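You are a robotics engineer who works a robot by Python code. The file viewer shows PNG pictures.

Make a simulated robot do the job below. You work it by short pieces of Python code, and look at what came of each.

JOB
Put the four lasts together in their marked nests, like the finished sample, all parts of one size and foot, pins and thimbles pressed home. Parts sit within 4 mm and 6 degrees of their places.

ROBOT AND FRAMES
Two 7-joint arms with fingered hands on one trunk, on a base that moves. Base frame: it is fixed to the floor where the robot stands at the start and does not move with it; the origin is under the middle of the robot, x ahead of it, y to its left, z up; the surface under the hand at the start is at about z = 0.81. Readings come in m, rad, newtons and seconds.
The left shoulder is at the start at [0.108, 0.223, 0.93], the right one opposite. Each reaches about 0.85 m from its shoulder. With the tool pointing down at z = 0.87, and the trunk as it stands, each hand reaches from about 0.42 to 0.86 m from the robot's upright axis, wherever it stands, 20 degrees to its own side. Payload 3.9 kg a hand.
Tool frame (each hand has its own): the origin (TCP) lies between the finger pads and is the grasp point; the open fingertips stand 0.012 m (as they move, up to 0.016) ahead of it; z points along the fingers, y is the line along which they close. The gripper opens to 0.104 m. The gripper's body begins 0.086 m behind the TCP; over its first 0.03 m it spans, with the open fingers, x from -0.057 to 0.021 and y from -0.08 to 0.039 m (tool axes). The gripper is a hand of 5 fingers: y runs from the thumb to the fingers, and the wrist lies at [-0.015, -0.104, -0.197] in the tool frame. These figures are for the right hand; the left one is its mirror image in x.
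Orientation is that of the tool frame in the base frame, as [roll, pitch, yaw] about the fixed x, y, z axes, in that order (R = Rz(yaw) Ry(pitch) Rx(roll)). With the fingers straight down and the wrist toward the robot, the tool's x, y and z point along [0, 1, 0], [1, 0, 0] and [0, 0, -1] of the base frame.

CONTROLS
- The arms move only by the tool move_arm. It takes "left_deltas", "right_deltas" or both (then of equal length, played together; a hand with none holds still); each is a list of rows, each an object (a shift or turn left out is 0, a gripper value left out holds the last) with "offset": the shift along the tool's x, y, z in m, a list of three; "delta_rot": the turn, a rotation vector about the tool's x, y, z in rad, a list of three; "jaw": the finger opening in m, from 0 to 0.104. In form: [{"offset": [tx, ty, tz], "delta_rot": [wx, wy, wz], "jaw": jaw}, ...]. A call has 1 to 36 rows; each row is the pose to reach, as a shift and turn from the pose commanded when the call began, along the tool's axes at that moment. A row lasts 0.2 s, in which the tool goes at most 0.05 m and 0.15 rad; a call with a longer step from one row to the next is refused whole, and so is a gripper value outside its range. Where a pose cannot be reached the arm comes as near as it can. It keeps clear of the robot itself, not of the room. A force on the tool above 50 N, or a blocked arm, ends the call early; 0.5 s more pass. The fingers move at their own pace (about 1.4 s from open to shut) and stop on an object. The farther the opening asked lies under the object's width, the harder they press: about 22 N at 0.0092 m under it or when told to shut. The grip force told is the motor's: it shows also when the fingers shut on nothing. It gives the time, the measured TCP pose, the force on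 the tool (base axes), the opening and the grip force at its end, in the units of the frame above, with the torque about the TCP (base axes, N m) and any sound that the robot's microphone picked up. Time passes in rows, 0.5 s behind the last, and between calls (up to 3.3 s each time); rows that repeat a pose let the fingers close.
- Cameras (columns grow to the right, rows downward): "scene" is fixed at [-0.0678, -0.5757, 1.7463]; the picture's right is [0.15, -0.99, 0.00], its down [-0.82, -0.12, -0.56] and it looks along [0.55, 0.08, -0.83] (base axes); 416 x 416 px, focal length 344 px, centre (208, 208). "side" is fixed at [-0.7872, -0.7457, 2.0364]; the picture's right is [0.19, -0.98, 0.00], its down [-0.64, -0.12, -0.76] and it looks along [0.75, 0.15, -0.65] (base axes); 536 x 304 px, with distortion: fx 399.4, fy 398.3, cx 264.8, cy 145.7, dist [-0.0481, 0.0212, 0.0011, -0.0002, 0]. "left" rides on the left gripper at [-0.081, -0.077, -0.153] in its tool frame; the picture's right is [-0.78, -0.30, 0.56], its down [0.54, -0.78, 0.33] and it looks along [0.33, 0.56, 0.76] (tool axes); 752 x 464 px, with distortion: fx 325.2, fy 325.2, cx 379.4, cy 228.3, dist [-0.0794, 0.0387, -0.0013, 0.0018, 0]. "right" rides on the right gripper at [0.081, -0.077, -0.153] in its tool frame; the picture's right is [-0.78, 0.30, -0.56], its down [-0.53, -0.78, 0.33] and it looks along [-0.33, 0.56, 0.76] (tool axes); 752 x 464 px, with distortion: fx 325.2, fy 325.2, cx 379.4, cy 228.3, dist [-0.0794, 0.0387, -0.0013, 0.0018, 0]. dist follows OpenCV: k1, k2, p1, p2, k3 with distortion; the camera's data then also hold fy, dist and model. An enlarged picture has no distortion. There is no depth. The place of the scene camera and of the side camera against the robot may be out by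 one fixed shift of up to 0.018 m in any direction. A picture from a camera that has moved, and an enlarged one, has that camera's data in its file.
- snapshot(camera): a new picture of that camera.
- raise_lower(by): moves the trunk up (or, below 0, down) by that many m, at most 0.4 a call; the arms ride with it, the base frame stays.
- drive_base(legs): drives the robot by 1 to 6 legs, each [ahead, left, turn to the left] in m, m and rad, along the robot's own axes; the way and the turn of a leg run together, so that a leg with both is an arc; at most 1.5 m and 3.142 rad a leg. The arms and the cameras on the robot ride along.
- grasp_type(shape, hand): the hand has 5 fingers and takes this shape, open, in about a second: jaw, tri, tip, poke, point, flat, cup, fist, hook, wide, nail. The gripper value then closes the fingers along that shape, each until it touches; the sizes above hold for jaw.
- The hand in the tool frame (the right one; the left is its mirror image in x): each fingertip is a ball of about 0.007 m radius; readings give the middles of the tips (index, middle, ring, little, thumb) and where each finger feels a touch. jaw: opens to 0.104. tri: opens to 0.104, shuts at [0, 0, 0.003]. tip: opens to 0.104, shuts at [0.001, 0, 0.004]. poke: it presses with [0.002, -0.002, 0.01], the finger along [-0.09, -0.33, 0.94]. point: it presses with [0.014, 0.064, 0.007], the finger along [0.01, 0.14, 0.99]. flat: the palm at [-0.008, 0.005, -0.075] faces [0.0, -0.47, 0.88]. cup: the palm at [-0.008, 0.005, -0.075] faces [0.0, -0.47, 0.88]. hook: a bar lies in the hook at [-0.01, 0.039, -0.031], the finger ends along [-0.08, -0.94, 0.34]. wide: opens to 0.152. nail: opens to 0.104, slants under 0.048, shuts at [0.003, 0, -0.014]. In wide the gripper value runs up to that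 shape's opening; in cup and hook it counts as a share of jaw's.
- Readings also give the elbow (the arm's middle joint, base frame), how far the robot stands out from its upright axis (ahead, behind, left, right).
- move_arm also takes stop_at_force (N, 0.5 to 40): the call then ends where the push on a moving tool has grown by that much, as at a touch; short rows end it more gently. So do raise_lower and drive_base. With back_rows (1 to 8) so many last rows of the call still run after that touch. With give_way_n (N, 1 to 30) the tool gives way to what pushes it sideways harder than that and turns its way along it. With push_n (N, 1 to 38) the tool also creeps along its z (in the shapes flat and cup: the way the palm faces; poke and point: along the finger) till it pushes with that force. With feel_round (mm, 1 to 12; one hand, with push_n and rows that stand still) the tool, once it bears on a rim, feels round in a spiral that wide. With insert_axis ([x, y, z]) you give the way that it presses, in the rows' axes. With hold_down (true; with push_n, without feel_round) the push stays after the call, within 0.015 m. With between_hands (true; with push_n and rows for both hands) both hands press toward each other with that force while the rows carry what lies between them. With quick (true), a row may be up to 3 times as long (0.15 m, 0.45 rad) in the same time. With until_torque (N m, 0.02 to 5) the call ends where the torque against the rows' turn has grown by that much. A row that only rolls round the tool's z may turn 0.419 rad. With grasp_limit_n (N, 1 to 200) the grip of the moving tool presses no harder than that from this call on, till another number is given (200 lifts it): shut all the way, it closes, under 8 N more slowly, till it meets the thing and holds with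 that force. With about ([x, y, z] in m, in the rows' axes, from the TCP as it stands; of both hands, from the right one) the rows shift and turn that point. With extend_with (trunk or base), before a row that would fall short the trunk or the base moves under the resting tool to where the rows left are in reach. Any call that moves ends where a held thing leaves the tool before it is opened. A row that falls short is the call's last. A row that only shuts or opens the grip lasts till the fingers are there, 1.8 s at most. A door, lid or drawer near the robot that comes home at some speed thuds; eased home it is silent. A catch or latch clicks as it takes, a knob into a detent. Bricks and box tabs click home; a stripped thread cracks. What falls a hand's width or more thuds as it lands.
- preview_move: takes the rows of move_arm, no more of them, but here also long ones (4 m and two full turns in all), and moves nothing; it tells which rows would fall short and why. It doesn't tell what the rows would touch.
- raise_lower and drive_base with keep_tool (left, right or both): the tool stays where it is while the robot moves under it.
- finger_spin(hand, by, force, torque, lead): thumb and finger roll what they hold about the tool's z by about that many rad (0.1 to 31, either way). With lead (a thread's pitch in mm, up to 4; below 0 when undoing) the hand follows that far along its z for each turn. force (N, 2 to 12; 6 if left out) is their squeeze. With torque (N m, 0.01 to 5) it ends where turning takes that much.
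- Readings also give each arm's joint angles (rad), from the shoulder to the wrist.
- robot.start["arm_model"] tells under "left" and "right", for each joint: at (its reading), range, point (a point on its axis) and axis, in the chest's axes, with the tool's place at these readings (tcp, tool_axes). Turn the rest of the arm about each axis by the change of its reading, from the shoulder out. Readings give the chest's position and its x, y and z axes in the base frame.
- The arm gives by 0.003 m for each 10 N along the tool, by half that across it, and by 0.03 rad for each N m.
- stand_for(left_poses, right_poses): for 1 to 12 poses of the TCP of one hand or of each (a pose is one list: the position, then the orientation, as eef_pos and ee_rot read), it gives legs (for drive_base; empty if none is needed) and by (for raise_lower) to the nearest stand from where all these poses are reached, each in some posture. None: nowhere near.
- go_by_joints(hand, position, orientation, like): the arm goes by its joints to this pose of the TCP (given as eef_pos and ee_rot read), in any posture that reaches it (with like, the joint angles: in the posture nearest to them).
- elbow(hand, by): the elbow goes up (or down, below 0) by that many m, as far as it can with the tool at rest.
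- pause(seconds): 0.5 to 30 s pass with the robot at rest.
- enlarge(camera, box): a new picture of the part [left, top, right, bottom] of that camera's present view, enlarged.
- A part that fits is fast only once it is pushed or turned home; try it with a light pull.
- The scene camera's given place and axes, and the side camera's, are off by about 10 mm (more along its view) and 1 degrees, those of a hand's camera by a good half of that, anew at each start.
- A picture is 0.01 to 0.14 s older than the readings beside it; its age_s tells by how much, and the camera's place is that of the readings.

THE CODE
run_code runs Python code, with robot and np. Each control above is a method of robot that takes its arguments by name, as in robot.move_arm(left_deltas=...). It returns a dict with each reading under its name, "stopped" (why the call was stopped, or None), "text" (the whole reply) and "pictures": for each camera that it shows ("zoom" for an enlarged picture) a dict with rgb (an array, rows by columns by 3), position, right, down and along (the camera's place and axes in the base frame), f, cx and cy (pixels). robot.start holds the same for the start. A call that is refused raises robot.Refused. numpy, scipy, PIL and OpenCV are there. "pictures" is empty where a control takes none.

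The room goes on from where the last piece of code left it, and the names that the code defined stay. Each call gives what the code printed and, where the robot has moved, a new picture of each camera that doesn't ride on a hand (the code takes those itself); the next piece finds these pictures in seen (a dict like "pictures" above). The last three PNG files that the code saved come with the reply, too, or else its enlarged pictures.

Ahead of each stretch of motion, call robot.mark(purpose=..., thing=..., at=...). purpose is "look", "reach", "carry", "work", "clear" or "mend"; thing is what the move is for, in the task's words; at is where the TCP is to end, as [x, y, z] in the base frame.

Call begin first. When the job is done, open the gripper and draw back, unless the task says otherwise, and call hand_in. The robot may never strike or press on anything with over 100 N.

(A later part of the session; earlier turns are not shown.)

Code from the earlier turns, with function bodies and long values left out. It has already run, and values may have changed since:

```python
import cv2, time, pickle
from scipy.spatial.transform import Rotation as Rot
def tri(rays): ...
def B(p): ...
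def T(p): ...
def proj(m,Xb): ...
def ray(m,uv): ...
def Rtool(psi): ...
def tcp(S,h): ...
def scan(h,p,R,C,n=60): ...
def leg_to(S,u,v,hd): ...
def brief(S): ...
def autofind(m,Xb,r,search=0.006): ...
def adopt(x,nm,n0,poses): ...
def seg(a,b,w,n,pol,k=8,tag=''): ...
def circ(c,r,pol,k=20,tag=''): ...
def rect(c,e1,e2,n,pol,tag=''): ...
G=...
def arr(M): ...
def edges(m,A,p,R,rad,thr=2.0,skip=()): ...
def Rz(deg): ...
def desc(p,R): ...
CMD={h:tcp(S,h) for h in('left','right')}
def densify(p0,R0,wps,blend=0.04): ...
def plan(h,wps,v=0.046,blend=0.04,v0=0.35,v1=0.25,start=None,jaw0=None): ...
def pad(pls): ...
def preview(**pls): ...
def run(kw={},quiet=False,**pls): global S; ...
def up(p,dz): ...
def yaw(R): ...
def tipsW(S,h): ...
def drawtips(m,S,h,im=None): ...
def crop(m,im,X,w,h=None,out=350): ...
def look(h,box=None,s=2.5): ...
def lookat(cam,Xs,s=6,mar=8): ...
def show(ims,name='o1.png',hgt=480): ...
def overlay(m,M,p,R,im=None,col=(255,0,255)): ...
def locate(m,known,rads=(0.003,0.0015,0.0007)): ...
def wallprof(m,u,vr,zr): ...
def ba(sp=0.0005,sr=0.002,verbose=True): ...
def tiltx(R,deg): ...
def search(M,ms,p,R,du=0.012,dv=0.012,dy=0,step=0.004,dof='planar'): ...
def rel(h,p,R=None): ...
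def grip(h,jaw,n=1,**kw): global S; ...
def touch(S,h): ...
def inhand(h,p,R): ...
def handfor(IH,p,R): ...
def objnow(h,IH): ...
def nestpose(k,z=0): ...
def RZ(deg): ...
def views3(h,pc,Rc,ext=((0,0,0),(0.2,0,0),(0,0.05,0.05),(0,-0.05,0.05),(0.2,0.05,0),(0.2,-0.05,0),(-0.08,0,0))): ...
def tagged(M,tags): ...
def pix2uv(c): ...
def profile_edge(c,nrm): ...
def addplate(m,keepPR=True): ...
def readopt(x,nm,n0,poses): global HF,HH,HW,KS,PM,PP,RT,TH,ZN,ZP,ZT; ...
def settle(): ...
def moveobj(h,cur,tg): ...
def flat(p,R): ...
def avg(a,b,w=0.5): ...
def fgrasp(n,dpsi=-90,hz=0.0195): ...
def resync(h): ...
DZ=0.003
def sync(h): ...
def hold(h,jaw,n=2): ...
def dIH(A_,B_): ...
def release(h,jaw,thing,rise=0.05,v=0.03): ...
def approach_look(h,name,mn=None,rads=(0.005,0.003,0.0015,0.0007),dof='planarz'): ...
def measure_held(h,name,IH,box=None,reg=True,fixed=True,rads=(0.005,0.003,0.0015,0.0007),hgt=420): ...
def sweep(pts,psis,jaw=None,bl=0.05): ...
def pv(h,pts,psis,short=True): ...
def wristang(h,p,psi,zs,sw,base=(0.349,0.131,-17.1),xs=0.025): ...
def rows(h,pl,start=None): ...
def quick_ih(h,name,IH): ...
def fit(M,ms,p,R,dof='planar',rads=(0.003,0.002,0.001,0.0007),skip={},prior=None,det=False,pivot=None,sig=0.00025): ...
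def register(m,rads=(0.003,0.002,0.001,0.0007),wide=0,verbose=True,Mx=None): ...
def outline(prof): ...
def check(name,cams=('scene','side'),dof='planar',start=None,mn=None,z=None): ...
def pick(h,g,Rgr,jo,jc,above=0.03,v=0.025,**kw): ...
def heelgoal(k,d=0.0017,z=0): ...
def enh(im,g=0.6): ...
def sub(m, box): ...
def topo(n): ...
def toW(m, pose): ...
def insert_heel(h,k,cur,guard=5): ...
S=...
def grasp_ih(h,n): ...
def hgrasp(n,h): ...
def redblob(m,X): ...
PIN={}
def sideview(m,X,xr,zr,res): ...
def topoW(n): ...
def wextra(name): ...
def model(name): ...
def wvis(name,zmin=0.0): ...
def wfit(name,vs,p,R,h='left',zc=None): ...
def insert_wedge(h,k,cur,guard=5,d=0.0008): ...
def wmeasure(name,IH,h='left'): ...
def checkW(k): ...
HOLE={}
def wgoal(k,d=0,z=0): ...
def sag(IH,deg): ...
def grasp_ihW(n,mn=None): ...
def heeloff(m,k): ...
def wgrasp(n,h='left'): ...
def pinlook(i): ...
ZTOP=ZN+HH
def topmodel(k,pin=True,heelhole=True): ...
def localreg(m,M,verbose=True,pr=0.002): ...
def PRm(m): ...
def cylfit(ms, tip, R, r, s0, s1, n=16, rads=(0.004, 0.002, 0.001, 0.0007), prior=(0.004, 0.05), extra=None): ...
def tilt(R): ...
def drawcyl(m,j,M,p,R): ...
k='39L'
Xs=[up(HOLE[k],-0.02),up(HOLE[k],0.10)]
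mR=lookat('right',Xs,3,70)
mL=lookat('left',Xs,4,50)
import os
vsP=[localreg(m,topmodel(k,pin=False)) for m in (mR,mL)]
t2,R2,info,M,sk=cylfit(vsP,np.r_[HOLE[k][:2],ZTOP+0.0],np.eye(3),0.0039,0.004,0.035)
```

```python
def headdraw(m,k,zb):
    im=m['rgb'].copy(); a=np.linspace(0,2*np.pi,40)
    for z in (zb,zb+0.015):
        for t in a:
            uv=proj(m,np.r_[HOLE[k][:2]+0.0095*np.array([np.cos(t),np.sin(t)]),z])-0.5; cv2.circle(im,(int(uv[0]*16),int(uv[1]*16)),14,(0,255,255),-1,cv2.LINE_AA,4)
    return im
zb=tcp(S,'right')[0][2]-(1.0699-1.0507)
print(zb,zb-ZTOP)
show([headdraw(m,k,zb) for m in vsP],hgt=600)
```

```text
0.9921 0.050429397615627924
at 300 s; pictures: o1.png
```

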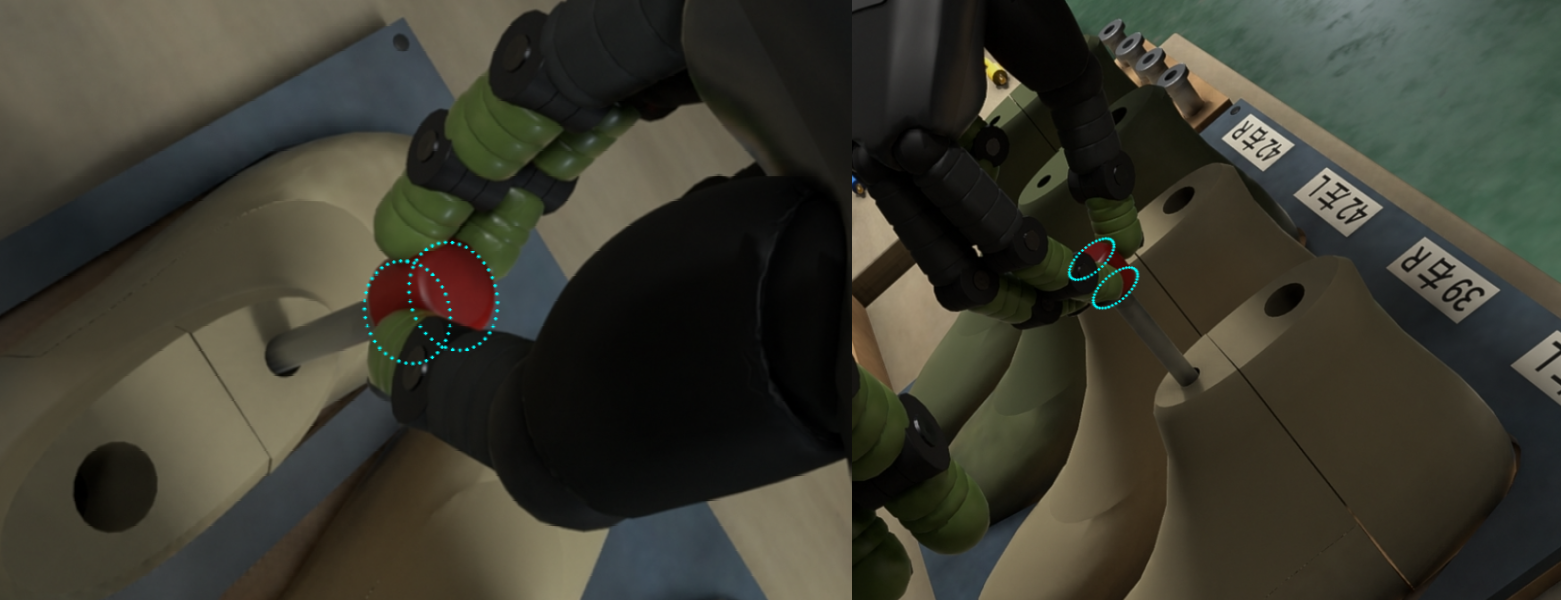

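```python
p1,R1=CMD['right']; pm=tcp(S,'right')[0]; print(T(p1-pm))
pend=np.r_[p1[:2],pm[2]-0.052]
robot.mark(purpose='work',thing='pin for last 39 L',at=pend.tolist())
pl=[(np.r_[p1[:2],z],R1,0.0) for z in np.linspace(p1[2],pend[2],12)[1:]]
run(dict(stop_at_force=10),right=pl); touch(S,'right'); print('head bottom above top',tcp(S,'right')[0][2]-0.0192-ZTOP)
```

```text
[0. 0. 0.]
right rows 11 err mm [-2.   1.7 51. ] mrad [-2.6 -1.5  2. ]
t 300.9 stopped stopped in row 3 (right hand): the force on the tool changed by as much as was asked; the commanded pose now lies on the row's line, as far along as the tool got base [0.349 0.131] -17.1 chest z 1.2432
  left [0.78   0.5202 1.1   ] psi -98.0 z [-0.046 -0.308 -0.95 ] w 0.0619 gf 0.0 F [ 0.7 -0.   1. ] M [0.01 0.   0.02] q [ 1.81  1.66 -1.73  1.38  2.5  -1.71 -1.58] el [0.52 0.66 1.24]
  right [0.7217 0.2642 1.0103] psi 30.0 z [ 0.025  0.004 -1.   ] w 0.0087 gf 21.9 F [-0.8  0.3 -0.9] M [-0.01  0.02  0.05] q [ 1.46 -0.16 -1.6   1.73  0.84 -1.28  1.16] el [ 0.62 -0.11  1.2 ]
  > right_touch: [[0.0041, 0.0052, 0.0042], [-0.0114, 0.0073, 0.0031], -, -, [0.0005, -0.0054, 0.002]]
  > right joints allow a turn about the tool's z of: [0.698, -1.92]
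  > stopped in row 3 (right hand): the force on the tool changed by as much as was asked; the commanded pose now lies on the row's line, as far along as the tool got
right w 0.0087 gf 21.9 tips [[0.0083, 0.0075, 0.0032], [-0.0137, 0.0119, 0.0032], [-0.0261, -0.004, -0.0657], [-0.0363, -0.0064, -0.0714], [0.0014, -0.0095, 0.0019]]
head bottom above top 0.049429397615627924
at 301 s; pictures: scene, side
```

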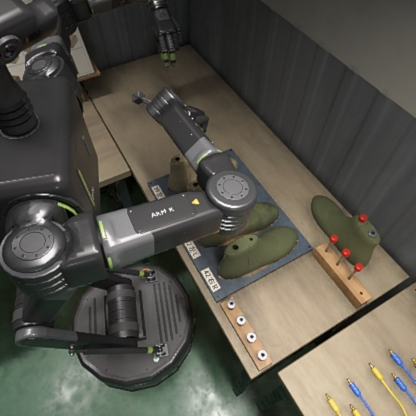

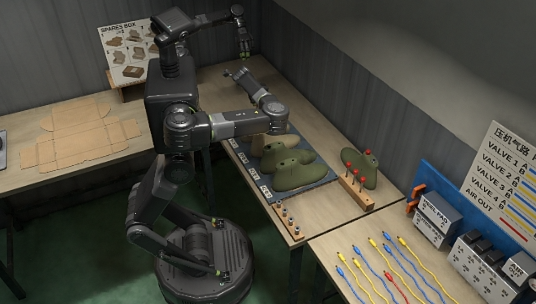

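```python
settle()
Xs=[up(HOLE[k],-0.02),up(HOLE[k],0.10)]; mR=lookat('right',Xs,3,70); mL=lookat('left',Xs,4,50)
vsP=[localreg(m,topmodel(k,pin=False)) for m in (mR,mL)]
t2,R2,info,M,sk=cylfit(vsP,np.r_[HOLE[k][:2],ZTOP+0.0],np.eye(3),0.0039,0.004,0.035)
print(T(t2)-T(HOLE[k]),tilt(R2),info)
show([headdraw(m,k,ZTOP+0.0494) for m in vsP],hgt=600)
fs=sorted(os.listdir('.')); print(len(fs),[f for f in fs if 'zoom' not in f][:400])
```

```text
right shift [ 1.9  0.8 -2.3] [(38, 38)]
   left shift [-1.4  1.8 -1.9] [(52, 54)]
[0.0009 0.0004 0.0001] [ 1.5263 -0.4539] [(28, 28), (29, 32)]
19 ['.link', '.mark', '.new', '.shown', 'MD.png', 'ML.png', 'MR.png', 'MS.png', 'h.png', 'm0.pkl', 'now.json', 'o1.png', 'o2.png', 'o3.png', 'pics', 'printed.txt', 'z1.png', 'z2.png', 'z3.png']
at 301 s; pictures: o1.png
```

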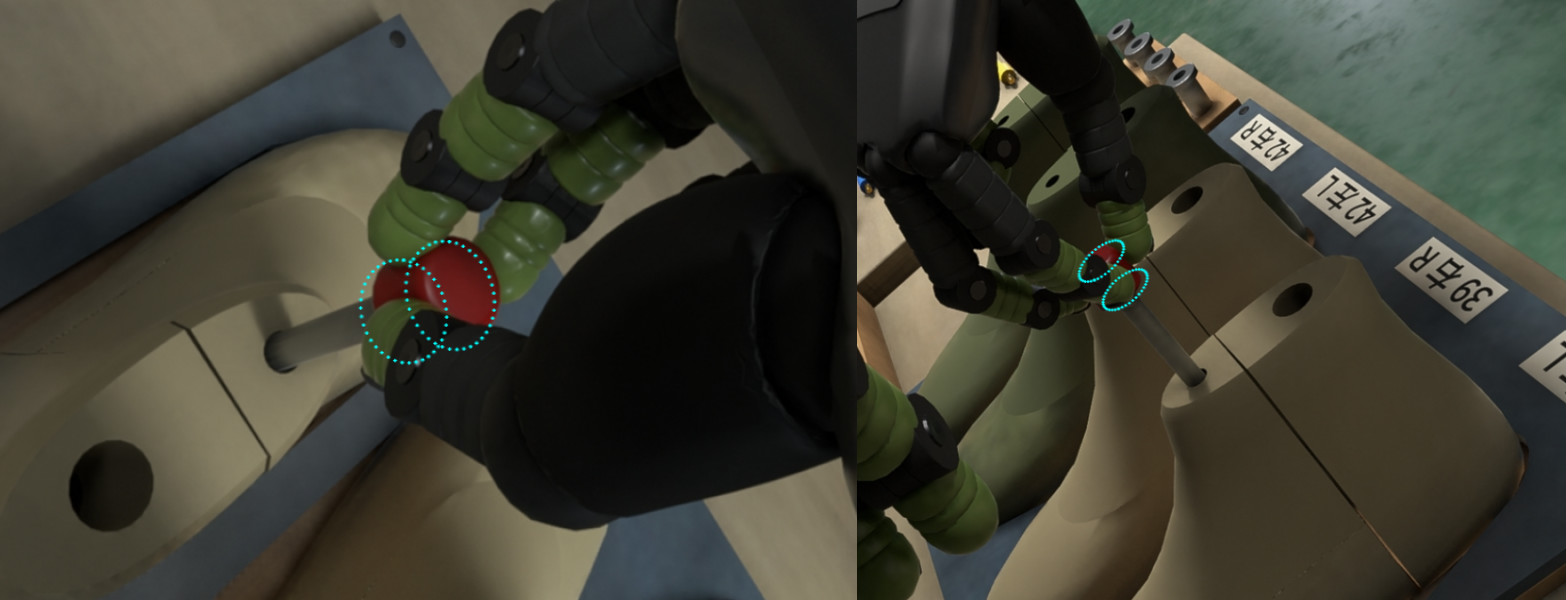

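```python
robot.mark(purpose='clear',thing='pin for last 39 L',at=CMD['right'][0].tolist())
grip('right',0.036,3); brief(S); settle()
mR=lookat('right',Xs,3,70); mL=lookat('left',Xs,4,50)
show([mR,mL],hgt=600)
```

```text
t 302.8 stopped None base [0.349 0.131] -17.1 chest z 1.2433
  left [0.7797 0.5198 1.1003] psi -97.9 z [-0.044 -0.308 -0.95 ] w 0.0619 gf 0.0 F [ 0.5 -0.9 -0.4] M [ 0.01 -0.02  0.  ] q [ 1.81  1.66 -1.73  1.38  2.5  -1.71 -1.58] el [0.52 0.66 1.24]
  right [0.7226 0.2642 1.0104] psi 29.9 z [ 0.024  0.004 -1.   ] w 0.0367 gf 0.0 F [0.5 0.6 0.5] M [0.01 0.01 0.01] q [ 1.46 -0.16 -1.6   1.74  0.84 -1.28  1.16] el [ 0.62 -0.11  1.2 ]
  > left_mean force: [0.07, -0.06, -0.12]
  > right_mean force: [0.2, -0.1, 0.04]
  > right joints allow a turn about the tool's z of: [0.698, -1.92]
at 303 s; pictures: scene, side, o1.png
```

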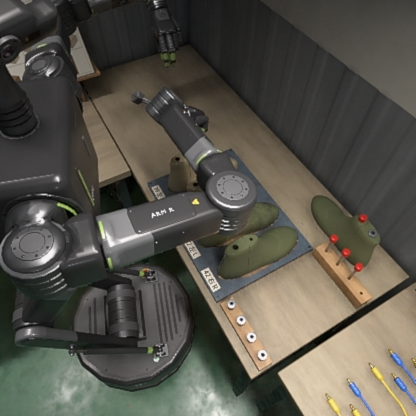

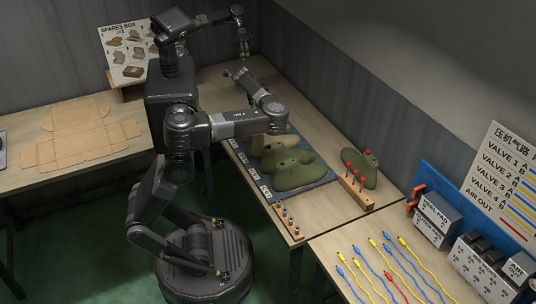

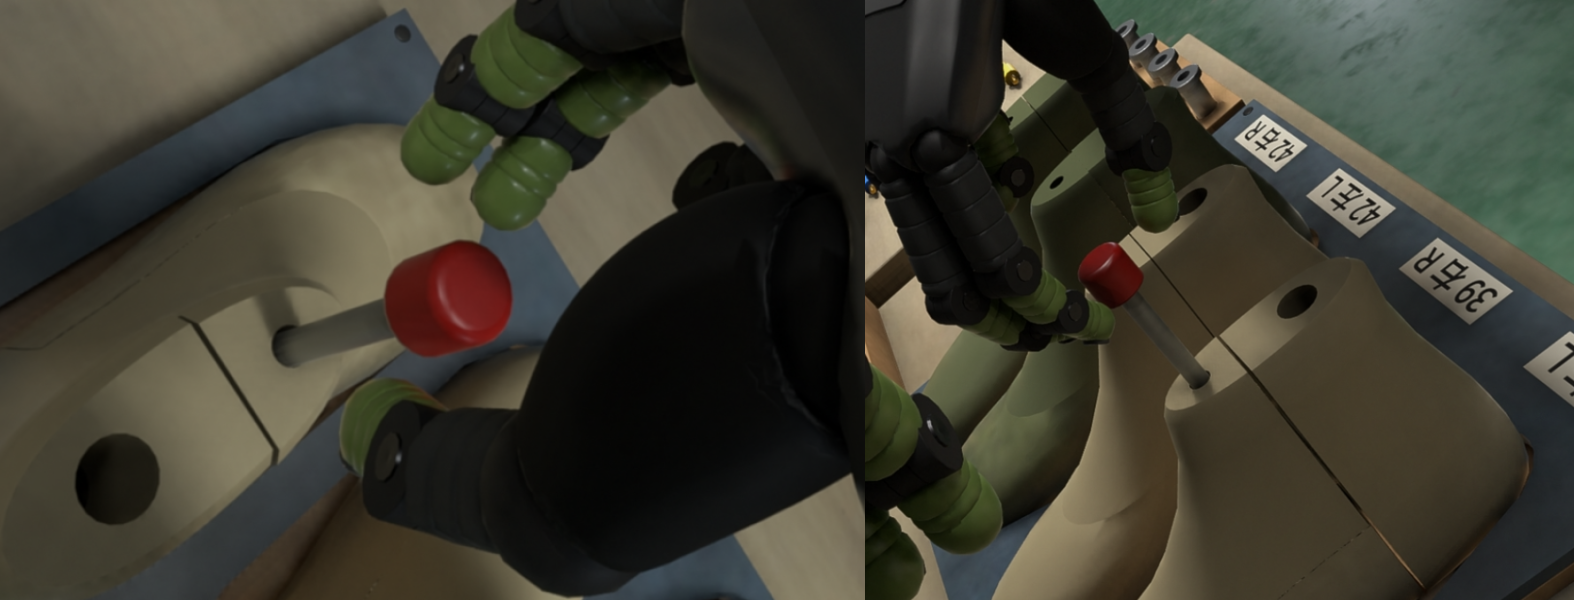

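```python
vsP=[localreg(m,topmodel(k,pin=False)) for m in (mR,mL)]
t2,R2,info,M,sk=cylfit(vsP,np.r_[HOLE[k][:2],ZTOP+0.0],np.eye(3),0.0039,0.004,0.035)
print(T(t2)-T(HOLE[k]),tilt(R2),info)
f=[redblob(m,np.r_[HOLE[k][:2],ZTOP+0.058]) for m in vsP]; print(f)
```

```text
   right shift [ 0.1  0.1 -2.1] [(40, 40)]
   left shift [-2.   1.7 -1.7] [(58, 60)]
[ 0.001  -0.0007  0.0001] [-0.0618 -1.3205] [(31, 32), (25, 32)]
[(array([391.1295, 260.8746]), 8372.5), (array([260.8022, 290.8191]), 3082.0)]
at 303 s; pictures: none, as the robot has not moved
```

```python
Xh=tri([ray(m,ff[0]) for m,ff in zip(vsP,f)]); print('head centre',T(Xh),'above top',Xh[2]-ZTOP)
FD={'left':np.array([0.09,-0.33,0.94]),'right':np.array([-0.09,-0.33,0.94])}; PP={'left':np.array([-0.002,-0.002,0.01]),'right':np.array([0.002,-0.002,0.01])}
def Rpoke(h,psi):
    f_=FD[h]/np.linalg.norm(FD[h]); ax=np.cross(f_,[0,0,1.]); Q=Rot.from_rotvec(ax/np.linalg.norm(ax)*np.arccos(f_[2])).as_matrix()
    return Rtool(psi)@Q
def pokepose(h,X,psi):
    R=Rpoke(h,psi); return X-R@PP[h],R
print(Rpoke('left',-60)@FD['left'])
for psi in(-50,-70,-90):
    w=[]
    for kk in HOLE:
        for z in (1.03,0.955,1.03): w.append(pokepose('left',np.r_[HOLE[kk][:2],z],psi)+(None,))
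    r=robot.preview_move(left_deltas=rows('left',w)); print(psi,r['text'][:600])
```

```text
head centre [0.7253 0.2603 1.0002] above top 0.058574880953003894
[-0.     -0.     -1.0003]
-50 left hand would fall short: row 1, 2, 3, 4, 5, 6, 7, 9, 10, 11, 12 (row 1: the arm would meet the other arm; short by 0.11 m and 0.175 rad; the last pose is in reach with the trunk moved by -0.25 m; with extend_with the robot looks for a place from which the rows are in reach)
left fingertips at the last pose, as now bent (base frame): [[0.546, -0.518, 1.05], [0.563, -0.522, 1.048], [0.597, -0.466, 1.087], [0.609, -0.466, 1.093], [0.569, -0.448, 1.025]]
-70 left hand would fall short: row 1, 2, 3, 4, 5, 6, 7, 11, 12 (row 1: the arm would meet the other arm; short by 0.081 m and 0.087 rad; another posture of the arm reaches the last pose; with extend_with the robot looks for a place from which the rows are in reach)
left fingertips at the last pose, as now bent (base frame): [[0.535, -0.511, 1.05], [0.55, -0.521, 1.048], [0.601, -0.48, 1.087], [0.612, -0.484, 1.093], [0.581, -0.454, 1.025]]
-90 left hand would fall short: row 2, 11, 12 (row 2: the arm would meet the other arm; short by 0.034 m and 0.0 rad; another posture of the arm reaches the last pose; with extend_with the robot looks for a place from which the rows are in reach)
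left fingertips at the last pose, as now bent (base frame): [[0.528, -0.501, 1.05], [0.538, -0.516, 1.048], [0.6, -0.494, 1.087], [0.609, -0.502, 1.093], [0.59, -0.463, 1.025]]
at 303 s; pictures: scene, side
```

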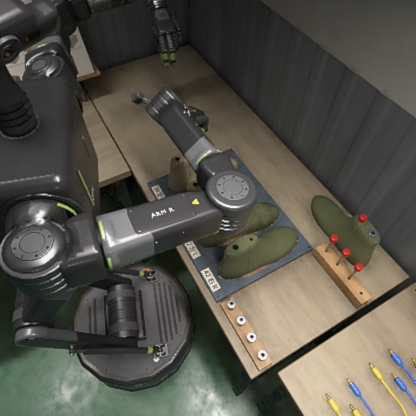

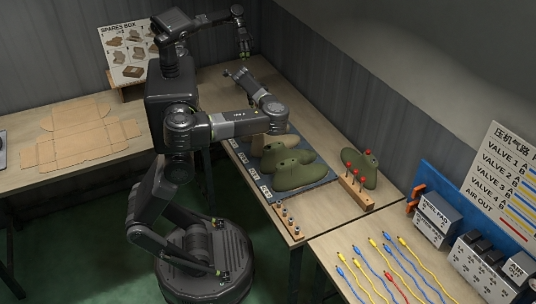

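```python
pr,Rr=CMD['right']
hov=np.r_[PIN[2][:2],0.965]
plR=plan('right',[(up(pr,0.05),Rr,0.042,0.025),(B([0.88,-0.12,1.06]),Rtool(0),0.042,0.08),(up(hov,0.04),Rtool(-8),0.042,0.03),(hov,Rtool(-8),0.042)])
for psi in(-50,-70,-90):
    w=[CMD['left']+(None,)]*2
    for kk in HOLE:
        for z in (1.03,0.955,1.03): w.append(pokepose('left',np.r_[HOLE[kk][:2],z],psi)+(None,))
    wr=[(up(pr,0.05),Rr,0.042),(hov,Rtool(-8),0.042)]
    r=robot.preview_move(left_deltas=rows('left',w),right_deltas=rows('right',wr+[wr[-1]]*12)); print(psi,r['text'][:400])
print(len(plR))
```

```text
-50 left hand would fall short: row 9, 10, 12, 14 (row 9: joint 4 at its end (1 is at the shoulder); short by 0.137 m and 0.0 rad; the last pose is in reach with the trunk moved by -0.25 m; with extend_with the robot looks for a place from which the rows are in reach)
left fingertips at the last pose, as now bent (base frame): [[0.546, -0.518, 1.05], [0.563, -0.522, 1.048], [0.597, -0.466, 1.087], [0.
-70 every row is in reach
left fingertips at the last pose, as now bent (base frame): [[0.535, -0.511, 1.05], [0.55, -0.521, 1.048], [0.601, -0.48, 1.087], [0.612, -0.484, 1.093], [0.581, -0.454, 1.025]]
right fingertips at the last pose, as now bent (base frame): [[0.37, -0.924, 0.959], [0.354, -0.933, 0.959], [0.324, -0.913, 1.018], [0.314, -0.918, 1.025], [0.337, -0.884, 0.96]]
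-90 every row is in reach
left fingertips at the last pose, as now bent (base frame): [[0.528, -0.501, 1.05], [0.538, -0.516, 1.048], [0.6, -0.494, 1.087], [0.609, -0.502, 1.093], [0.59, -0.463, 1.025]]
right fingertips at the last pose, as now bent (base frame): [[0.37, -0.924, 0.959], [0.354, -0.933, 0.959], [0.324, -0.913, 1.018], [0.314, -0.918, 1.025], [0.337, -0.884, 0.96]]
17
at 303 s; pictures: scene, side
```

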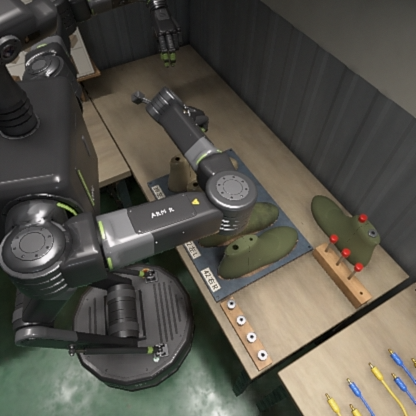

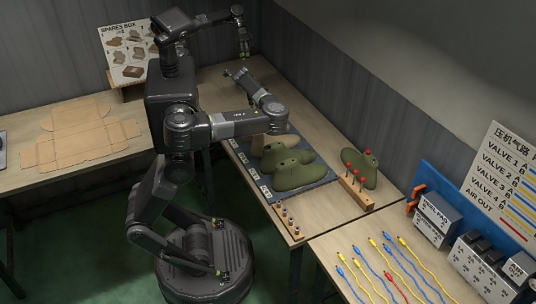

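```python
pl_,Rl_=pokepose('left',np.r_[0.5*(Xh[:2]+HOLE[k][:2]),Xh[2]+0.0075+DZ+0.012],-90)
robot.mark(purpose='reach',thing='pin for last 39 L',at=pl_.tolist())
S=robot.grasp_type(shape='poke',hand='left'); print(S['left_fingertips'],S['left_grip_width'])
plL=plan('left',[(up(pl_,0.03),Rl_,None,0.03),(pl_,Rl_,None)])
plL=[CMD['left']+(None,)]*(len(plR)-len(plL))+plL
r=preview(left=plL,right=plR)
if 'every row' in r['text']:
    run(left=plL,right=plR); settle()
    mL=lookat('left',[up(HOLE[k],-0.02),up(HOLE[k],0.10)],3,60); ms=lookat('scene',[up(HOLE[k],-0.03),up(HOLE[k],0.10)],mar=14); show([mL,ms],hgt=600)
```

```text
[[-0.0022, 0.0043, 0.004], [0.0098, -0.0039, -0.0446], [0.0254, -0.0072, -0.0489], [0.038, -0.0089, -0.0554], [-0.0106, 0.002, -0.038]] 0.0
preview {'left': 17, 'right': 17} every row is in reach
left fingertips at the last pose, as now bent (base frame): [[0.646, -0.418, 1.031], [0.673, -0.416, 1.072], [0.687, -0.426, 1.074], [0.699, -0.434, 1.08], [0.655, -0.404, 1.07]]
right fingertips at the last pose, as now bent (base frame): [[0.37, -0.924, 0.959], [0.354, -0.933, 0.959], [0.324, -0.913, 1.018], [0.314, -0.918, 1.025], [0.337, -0.884, 0.96]]
left rows 17 err mm [ 0.2 -1.1  2.2] mrad [-0.8  6.9 -3.5]
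right rows 17 err mm [ 1.3 -1.5 -0.9] mrad [2.1 0.3 3.9]
t 308.9 stopped None base [0.349 0.131] -17.1 chest z 1.2417
  left [0.7278 0.2617 1.0348] psi -89.1 z [-0.098 -0.33  -0.939] w 0.0 gf 0.1 F [ 0.   0.2 -0.6] M [0.01 0.02 0.01] q [ 1.58  1.52 -1.78  2.11  2.39 -0.81 -1.1 ] el [0.56 0.64 1.24]
  right [ 0.9318 -0.2758  0.9641] psi -7.8 z [-0.     0.002 -1.   ] w 0.041 gf 0.0 F [ 0.6 -0.4 -0.2] M [-0.    0.01  0.02] q [ 1.37  0.54 -1.42  1.03  1.15 -0.9   0.41] el [ 0.52 -0.31  1.19]
  > left joints allow a turn about the tool's z of: [2.793, -1.047]
  > right joints allow a turn about the tool's z of: [1.396, -0.698]
at 309 s; pictures: scene, side, o1.png
```

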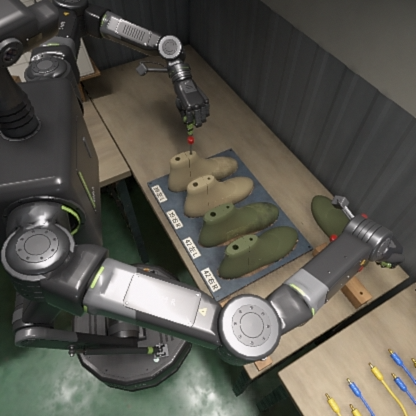

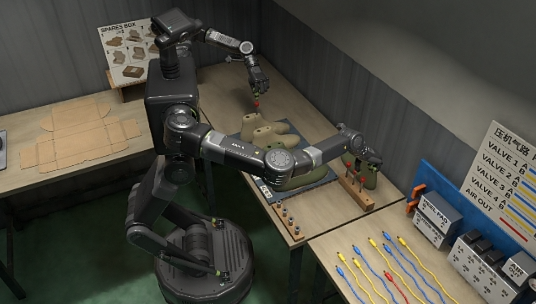

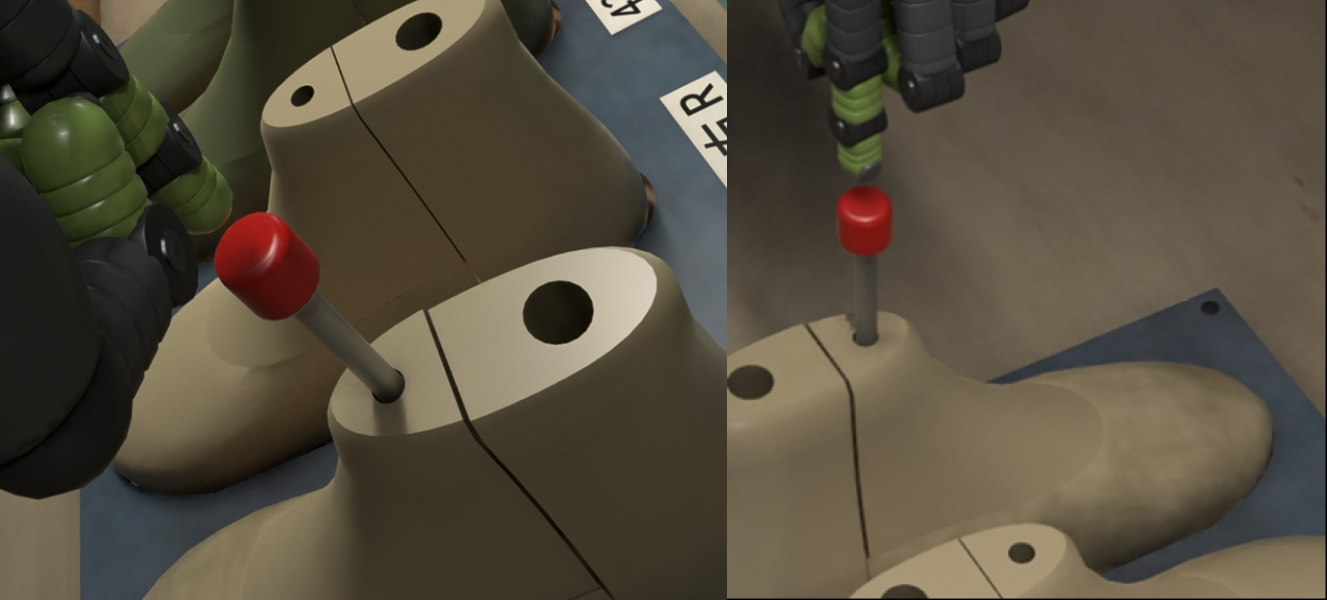

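```python
def ball(h='left',i=0):
    p,R=tcp(S,h); return p+R@np.array(S[h+'_fingertips'][i])
print('ball',T(ball()),'head',T(Xh),'hole',T(HOLE[k]))
ms2=localreg(ms,topmodel(k,pin=False)); mL2=localreg(mL,topmodel(k,pin=False))
f=[redblob(m,Xh) for m in (mL2,ms2)]; Xh2=tri([ray(m,ff[0]) for m,ff in zip((mL2,ms2),f)]); print(T(Xh2))
def dball(m,X,r=0.007):
    im=m['rgb'].copy(); uv=proj(m,X); P=PRm(m)[0]; cv2.circle(im,(int(uv[0]),int(uv[1])),int(r*m['f']/np.linalg.norm(X-P)),(0,255,255),1,cv2.LINE_AA); return im
show([dball(mL,ball()),dball(ms2,ball()-[0,0,DZ])],hgt=600)
```

```text
ball [0.7258 0.2602 1.0327] head [0.7253 0.2603 1.0002] hole [0.7241 0.2625 0.9416]
   scene shift [ 0.1  0.4 -0.4] [(29, 29)]
   left shift [-0.4  1.6 -2.7] [(60, 64)]
[0.7258 0.2602 1.0001]
at 309 s; pictures: o1.png
```

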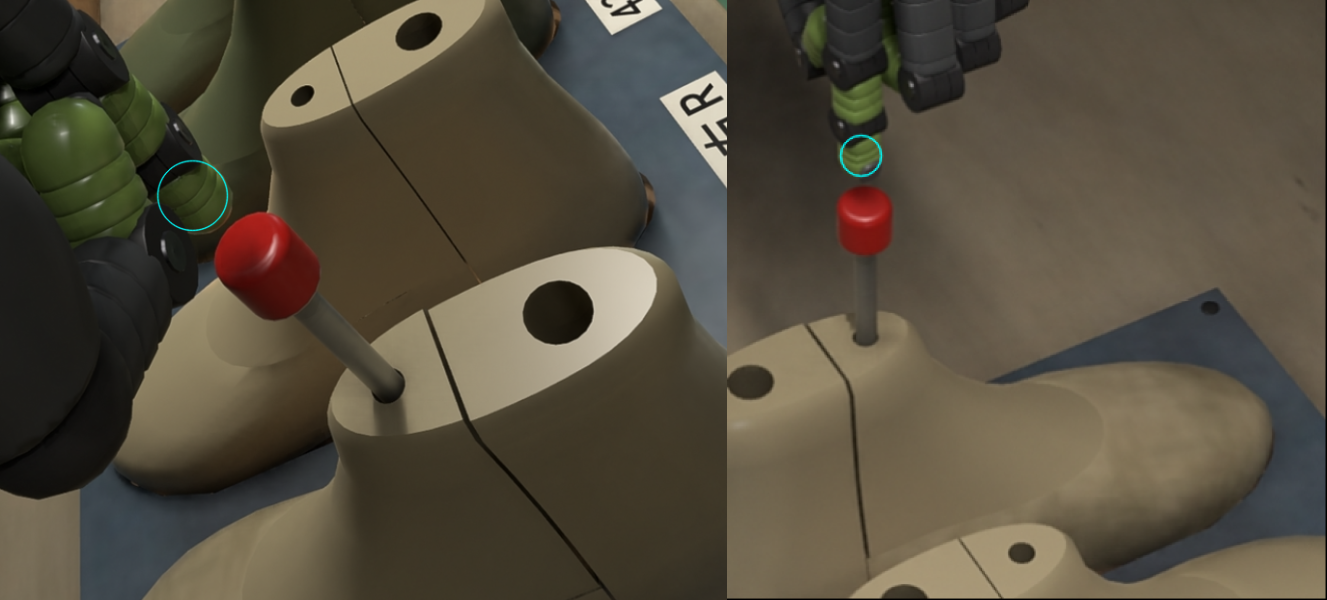

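```python
p0,R0=CMD['left']; b0=ball(); zgoal=ZTOP+DZ+0.015+0.007
dl=np.r_[(HOLE[k][:2]-b0[:2])*0.7,zgoal-0.004-b0[2]]; print(T(dl))
robot.mark(purpose='work',thing='pin for last 39 L',at=(p0+dl).tolist())
pl=[(p0+dl*s,R0,None) for s in np.linspace(0,1,16)[1:]]
run(dict(stop_at_force=20),left=pl); touch(S,'left'); print('ball above goal',ball()[2]-zgoal,T(ball()))
settle(); mL=lookat('left',[up(HOLE[k],-0.02),up(HOLE[k],0.08)],3,60); ms=lookat('scene',[up(HOLE[k],-0.03),up(HOLE[k],0.10)],mar=14); show([mL,ms],hgt=600)
```

```text
[-0.0012  0.0016 -0.07  ]
left rows 15 err mm [ 1.5 -2.3 54.9] mrad [-8.9  3.  -0.8]
t 310.8 stopped stopped in row 7 (left hand): the force on the tool changed by as much as was asked; the commanded pose now lies on the row's line, as far along as the tool got base [0.349 0.131] -17.1 chest z 1.2416
  left [0.7279 0.2621 1.0175] psi -89.1 z [-0.093 -0.338 -0.936] w 0.0 gf 0.1 F [ 0.3  0.1 -0.4] M [-0.   -0.05  0.01] q [ 1.53  1.52 -1.79  2.1   2.4  -0.77 -1.17] el [0.56 0.65 1.24]
  right [ 0.9318 -0.2758  0.9642] psi -7.8 z [-0.     0.004 -1.   ] w 0.041 gf 0.1 F [-0.2  0.2 -0.8] M [-0.05  0.    0.  ] q [ 1.37  0.54 -1.42  1.03  1.15 -0.91  0.41] el [ 0.53 -0.31  1.18]
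  > left joints allow a turn about the tool's z of: [2.793, -0.524]
  > stopped in row 7 (left hand): the force on the tool changed by as much as was asked; the commanded pose now lies on the row's line, as far along as the tool got
left w 0.0 gf 0.1 tips [[-0.0018, 0.0007, 0.0027], [0.0089, -0.0041, -0.047], [0.0245, -0.0073, -0.0544], [0.0372, -0.0074, -0.0617], [-0.0061, -0.0031, -0.0407]]
ball above goal 0.04870484310786072 [0.7259 0.2606 1.0154]
at 311 s; pictures: scene, side, o1.png
```

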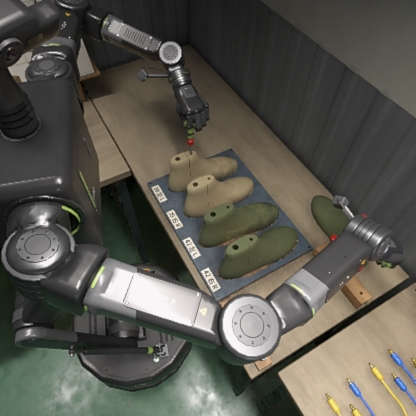

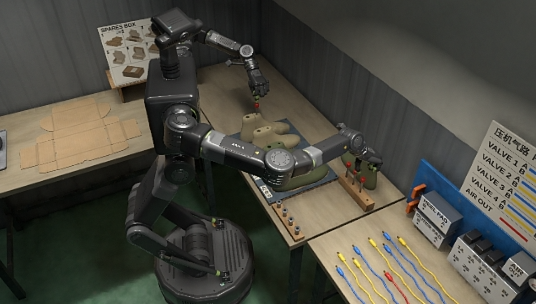

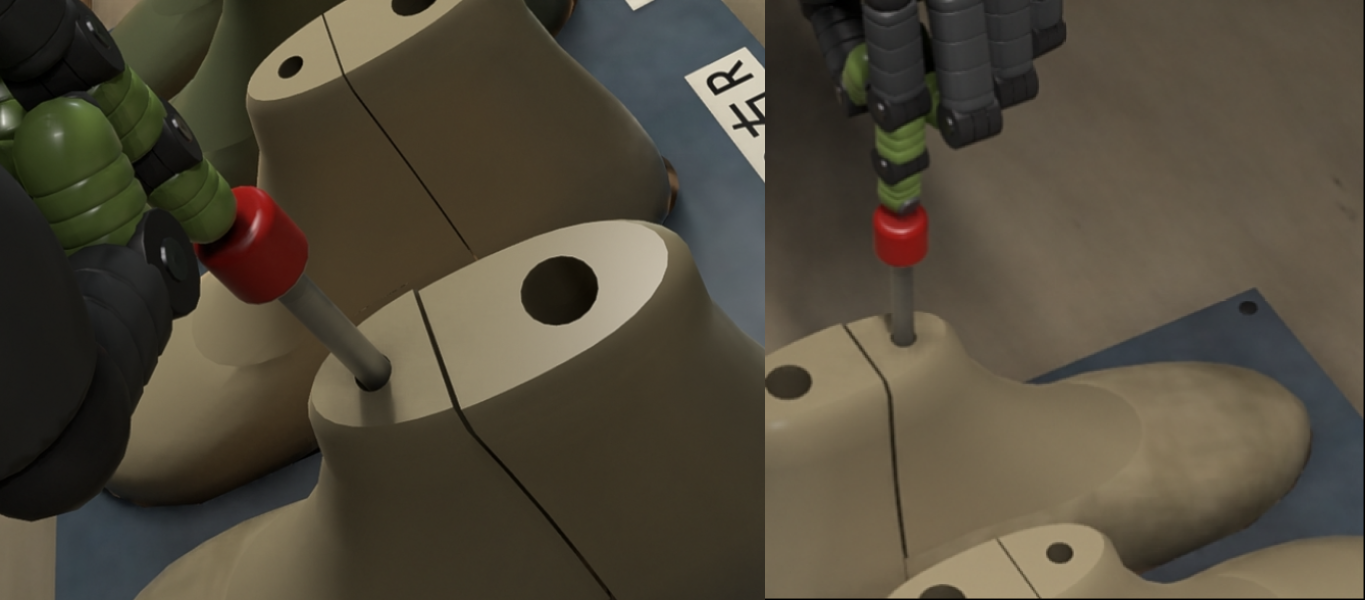

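```python
def headM(zb=0.0):
    return circ([0,0,0.0008],0.0093,0,24,'hb')
def headz(ms_,k,z0,draw=True):
    # fit silhouette of the head: red mask vs. rendered hull, over x,y,z
    from scipy.optimize import minimize
    a=np.linspace(0,2*np.pi,32,endpoint=False); rings=[(0.0080,0),(0.0095,0.0015),(0.0095,0.0130),(0.0075,0.015)]
    Pts=np.vstack([np.c_[r*np.cos(a),r*np.sin(a),np.full(32,z)] for r,z in rings]); out=[]
    for m in ms_:
        im=m['rgb'].astype(float); mk=((im[...,0]>1.55*im[...,1]+8)&(im[...,0]>1.55*im[...,2]+8)&(im[...,1]<0.5*im[...,0]))
        X0=np.r_[HOLE[k][:2],z0]; uv0=proj(m,X0); dn=proj(m,up(X0,-0.01))-uv0; dn/=np.linalg.norm(dn); yy,xx=np.nonzero(mk); q=np.c_[xx,yy]+0.5
        px=m['f']/np.linalg.norm(X0-PRm(m)[0]); q=q[np.linalg.norm(q-uv0,axis=1)<0.035*px]; e=np.percentile(q@dn,99.7)
        zs=np.arange(z0-0.02,z0+0.02,0.0002); ee=[(proj(m,Pts+np.r_[HOLE[k][:2],z])@dn).max() for z in zs]; out.append(zs[np.argmin(np.abs(np.array(ee)-e))]-ZTOP)
    return np.round(np.array(out)*1000,1)
print('before',headz([mL2,ms2],k,ZTOP+0.05))
ms3=localreg(ms,topmodel(k,pin=False)); mL3=localreg(mL,topmodel(k,pin=False))
print('now',headz([mL3,ms3],k,ZTOP+0.045))
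t2,R2,info,M,sk=cylfit([mL3,ms3],np.r_[HOLE[k][:2],ZTOP+0.0],np.eye(3),0.0039,0.004,0.03)
print(T(t2)-T(HOLE[k]),tilt(R2),info)
```

```text
before [53.6 49.2]
   scene shift [ 0.   0.3 -0.3] [(28, 28)]
   left shift [-0.2  1.  -1.4] [(62, 64)]
now [48.  43.6]
[ 0.0006 -0.0011  0.0001] [-0.3283 -1.561 ] [(30, 32), (27, 28)]
at 311 s; pictures: none, as the robot has not moved
```

```python
p0,R0=CMD['left']; b0=ball(); dl=np.r_[(HOLE[k][:2]-b0[:2])*0.5,0]
robot.mark(purpose='work',thing='pin for last 39 L',at=up(p0,-0.044).tolist())
S=robot.move_arm(left_deltas=rows('left',[(p0+dl*min(1,(i+1)/6),R0,None) for i in range(14)]),push_n=30); sync('left'); brief(S); touch(S,'left'); print('ball above goal',ball()[2]-zgoal,T(ball()))
settle(); mL=lookat('left',[up(HOLE[k],-0.02),up(HOLE[k],0.06)],3,60); ms=lookat('scene',[up(HOLE[k],-0.03),up(HOLE[k],0.10)],mar=14); show([mL,ms],hgt=600)
```

```text
t 314.0 stopped None base [0.349 0.131] -17.1 chest z 1.2414
  left [0.7258 0.2636 0.9738] psi -88.9 z [-0.089 -0.334 -0.938] w 0.0 gf 0.1 F [ 0.3  3.5 12.8] M [-0.    0.01 -0.01] q [ 1.43  1.48 -1.82  2.05  2.44 -0.69 -1.31] el [0.57 0.64 1.23]
  right [ 0.9313 -0.2749  0.9652] psi -7.8 z [-0.     0.002 -1.   ] w 0.041 gf 0.0 F [ 0.1 -0.2  0.2] M [-0.01 -0.03  0.03] q [ 1.37  0.54 -1.42  1.03  1.15 -0.91  0.41] el [ 0.53 -0.31  1.19]
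  > left_mean force: [1.81, 0.83, 14.44]
  > left_touch: [[-0.0007, 0.0036, 0.0096], -, -, -, -]
  > right_mean force: [-0.17, 0.19, -0.14]
  > left joints allow a turn about the tool's z of: [2.793, -0.349]
left w 0.0 gf 0.1 tips [[-0.0018, 0.0007, 0.0027], [0.0089, -0.0041, -0.047], [0.0245, -0.0073, -0.0544], [0.0372, -0.0074, -0.0617], [-0.0061, -0.0031, -0.0407]]
ball above goal 0.004991017587462898 [0.7238 0.2621 0.9717]
at 314 s; pictures: scene, side, o1.png
```

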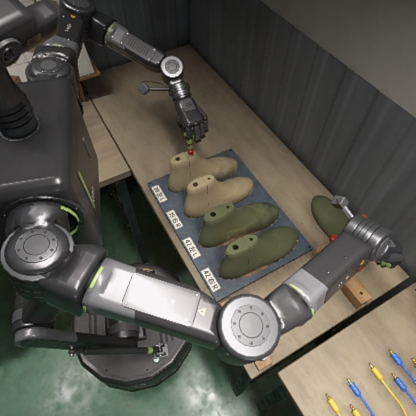

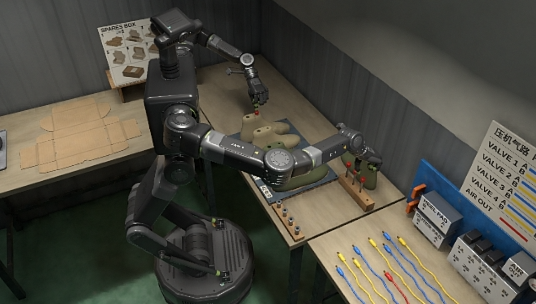

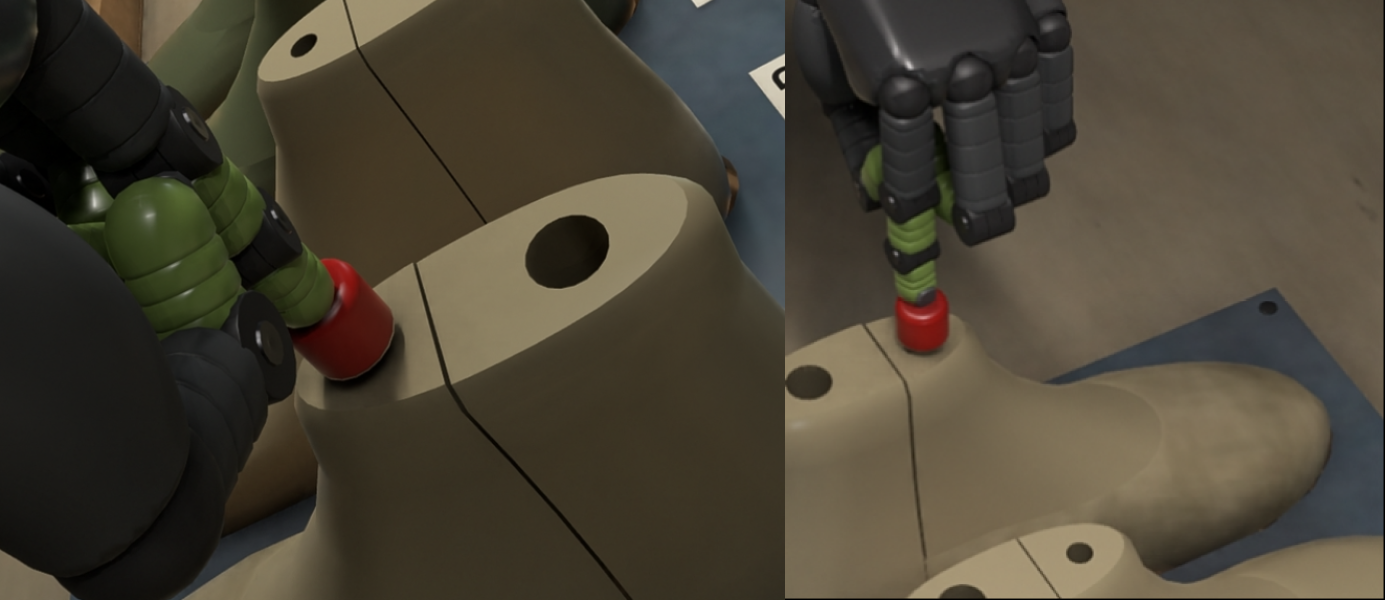

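```python
S=robot.move_arm(left_deltas=[{}]*9,push_n=30); sync('left'); brief(S); touch(S,'left'); print('ball above goal',ball()[2]-zgoal,T(ball()))
settle(); mL=lookat('left',[up(HOLE[k],-0.02),up(HOLE[k],0.04)],4,40); ms=lookat('scene',[up(HOLE[k],-0.03),up(HOLE[k],0.10)],mar=14); show([mL,ms],hgt=600)
ms3=localreg(ms,topmodel(k,pin=False)); mL3=localreg(mL,topmodel(k,pin=False)); print('now',headz([mL3,ms3],k,ZTOP+0.002))
```

```text
t 316.1 stopped None base [0.349 0.131] -17.1 chest z 1.2427
  left [0.7252 0.2652 0.9682] psi -89.0 z [-0.088 -0.341 -0.936] w 0.0 gf 0.0 F [-1.7  7.4 28.6] M [-0.21  0.06 -0.05] q [ 1.4   1.48 -1.82  2.04  2.46 -0.68 -1.35] el [0.57 0.64 1.23]
  right [ 0.9294 -0.2758  0.9666] psi -7.8 z [ 0.001  0.002 -1.   ] w 0.041 gf 0.0 F [-0.  -0.5  0.4] M [-0.02 -0.03 -0.03] q [ 1.37  0.54 -1.42  1.03  1.15 -0.9   0.41] el [ 0.53 -0.31  1.19]
  > left_mean force: [4.72, 4.67, 25.76]
  > left_touch: [[0.0, 0.0065, 0.0103], -, -, -, -]
  > right_mean force: [0.03, -0.1, 0.2]
  > left joints allow a turn about the tool's z of: [2.793, -0.349]
  > heard: snap
left w 0.0 gf 0.0 tips [[-0.0027, 0.0039, 0.0047], [0.0089, -0.0041, -0.047], [0.0245, -0.0073, -0.0544], [0.0372, -0.0074, -0.0617], [-0.0061, -0.0031, -0.0407]]
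ball above goal -0.001301290122282417 [0.7222 0.26   0.9654]
   scene shift [-0.6  0.5  0.2] [(25, 26)]
   left shift [-0.5  1.5 -1.8] [(52, 64)]
now [ 3.4 -3.6]
at 316 s; pictures: scene, side, o1.png
```

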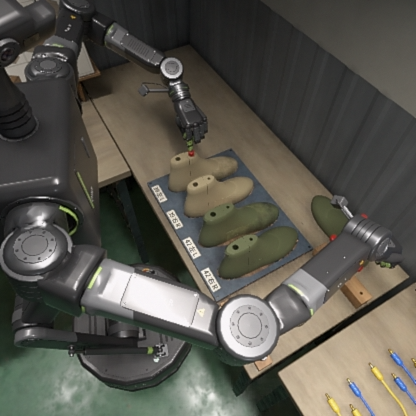

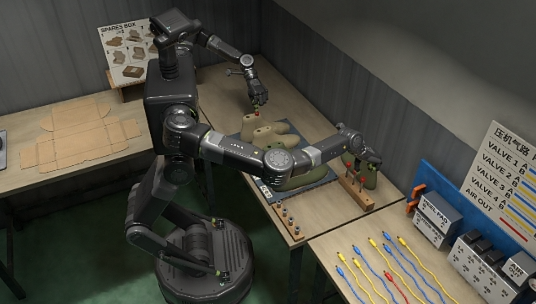

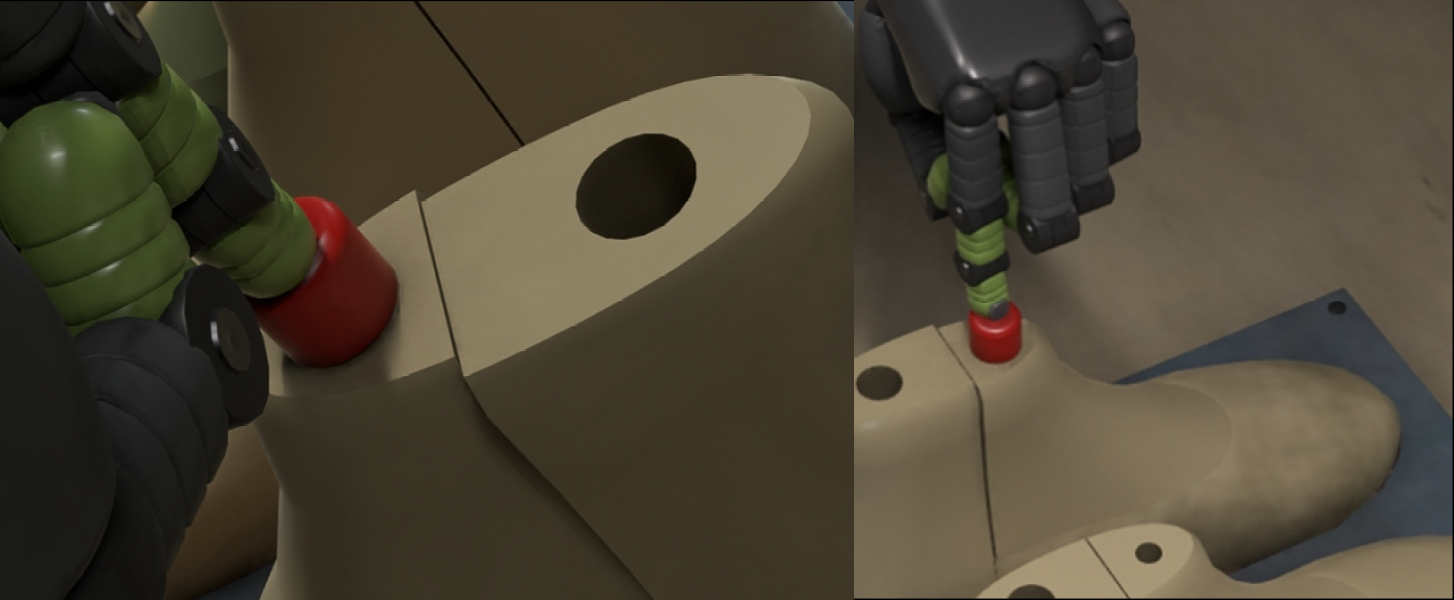

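```python
Xp=pinlook(2); m_=look('right',[200,120,560,420],2); show([m_],hgt=600); print(T(CMD['right'][0]),T(tcp(S,'right')[0]))
```

```text
pin by hand cam [ 0.9303 -0.2758  0.9121] world [ 0.9305 -0.2742  0.9121]
[ 0.9305 -0.2742  0.965 ] [ 0.9294 -0.2758  0.9666]
at 316 s; pictures: o1.png
```

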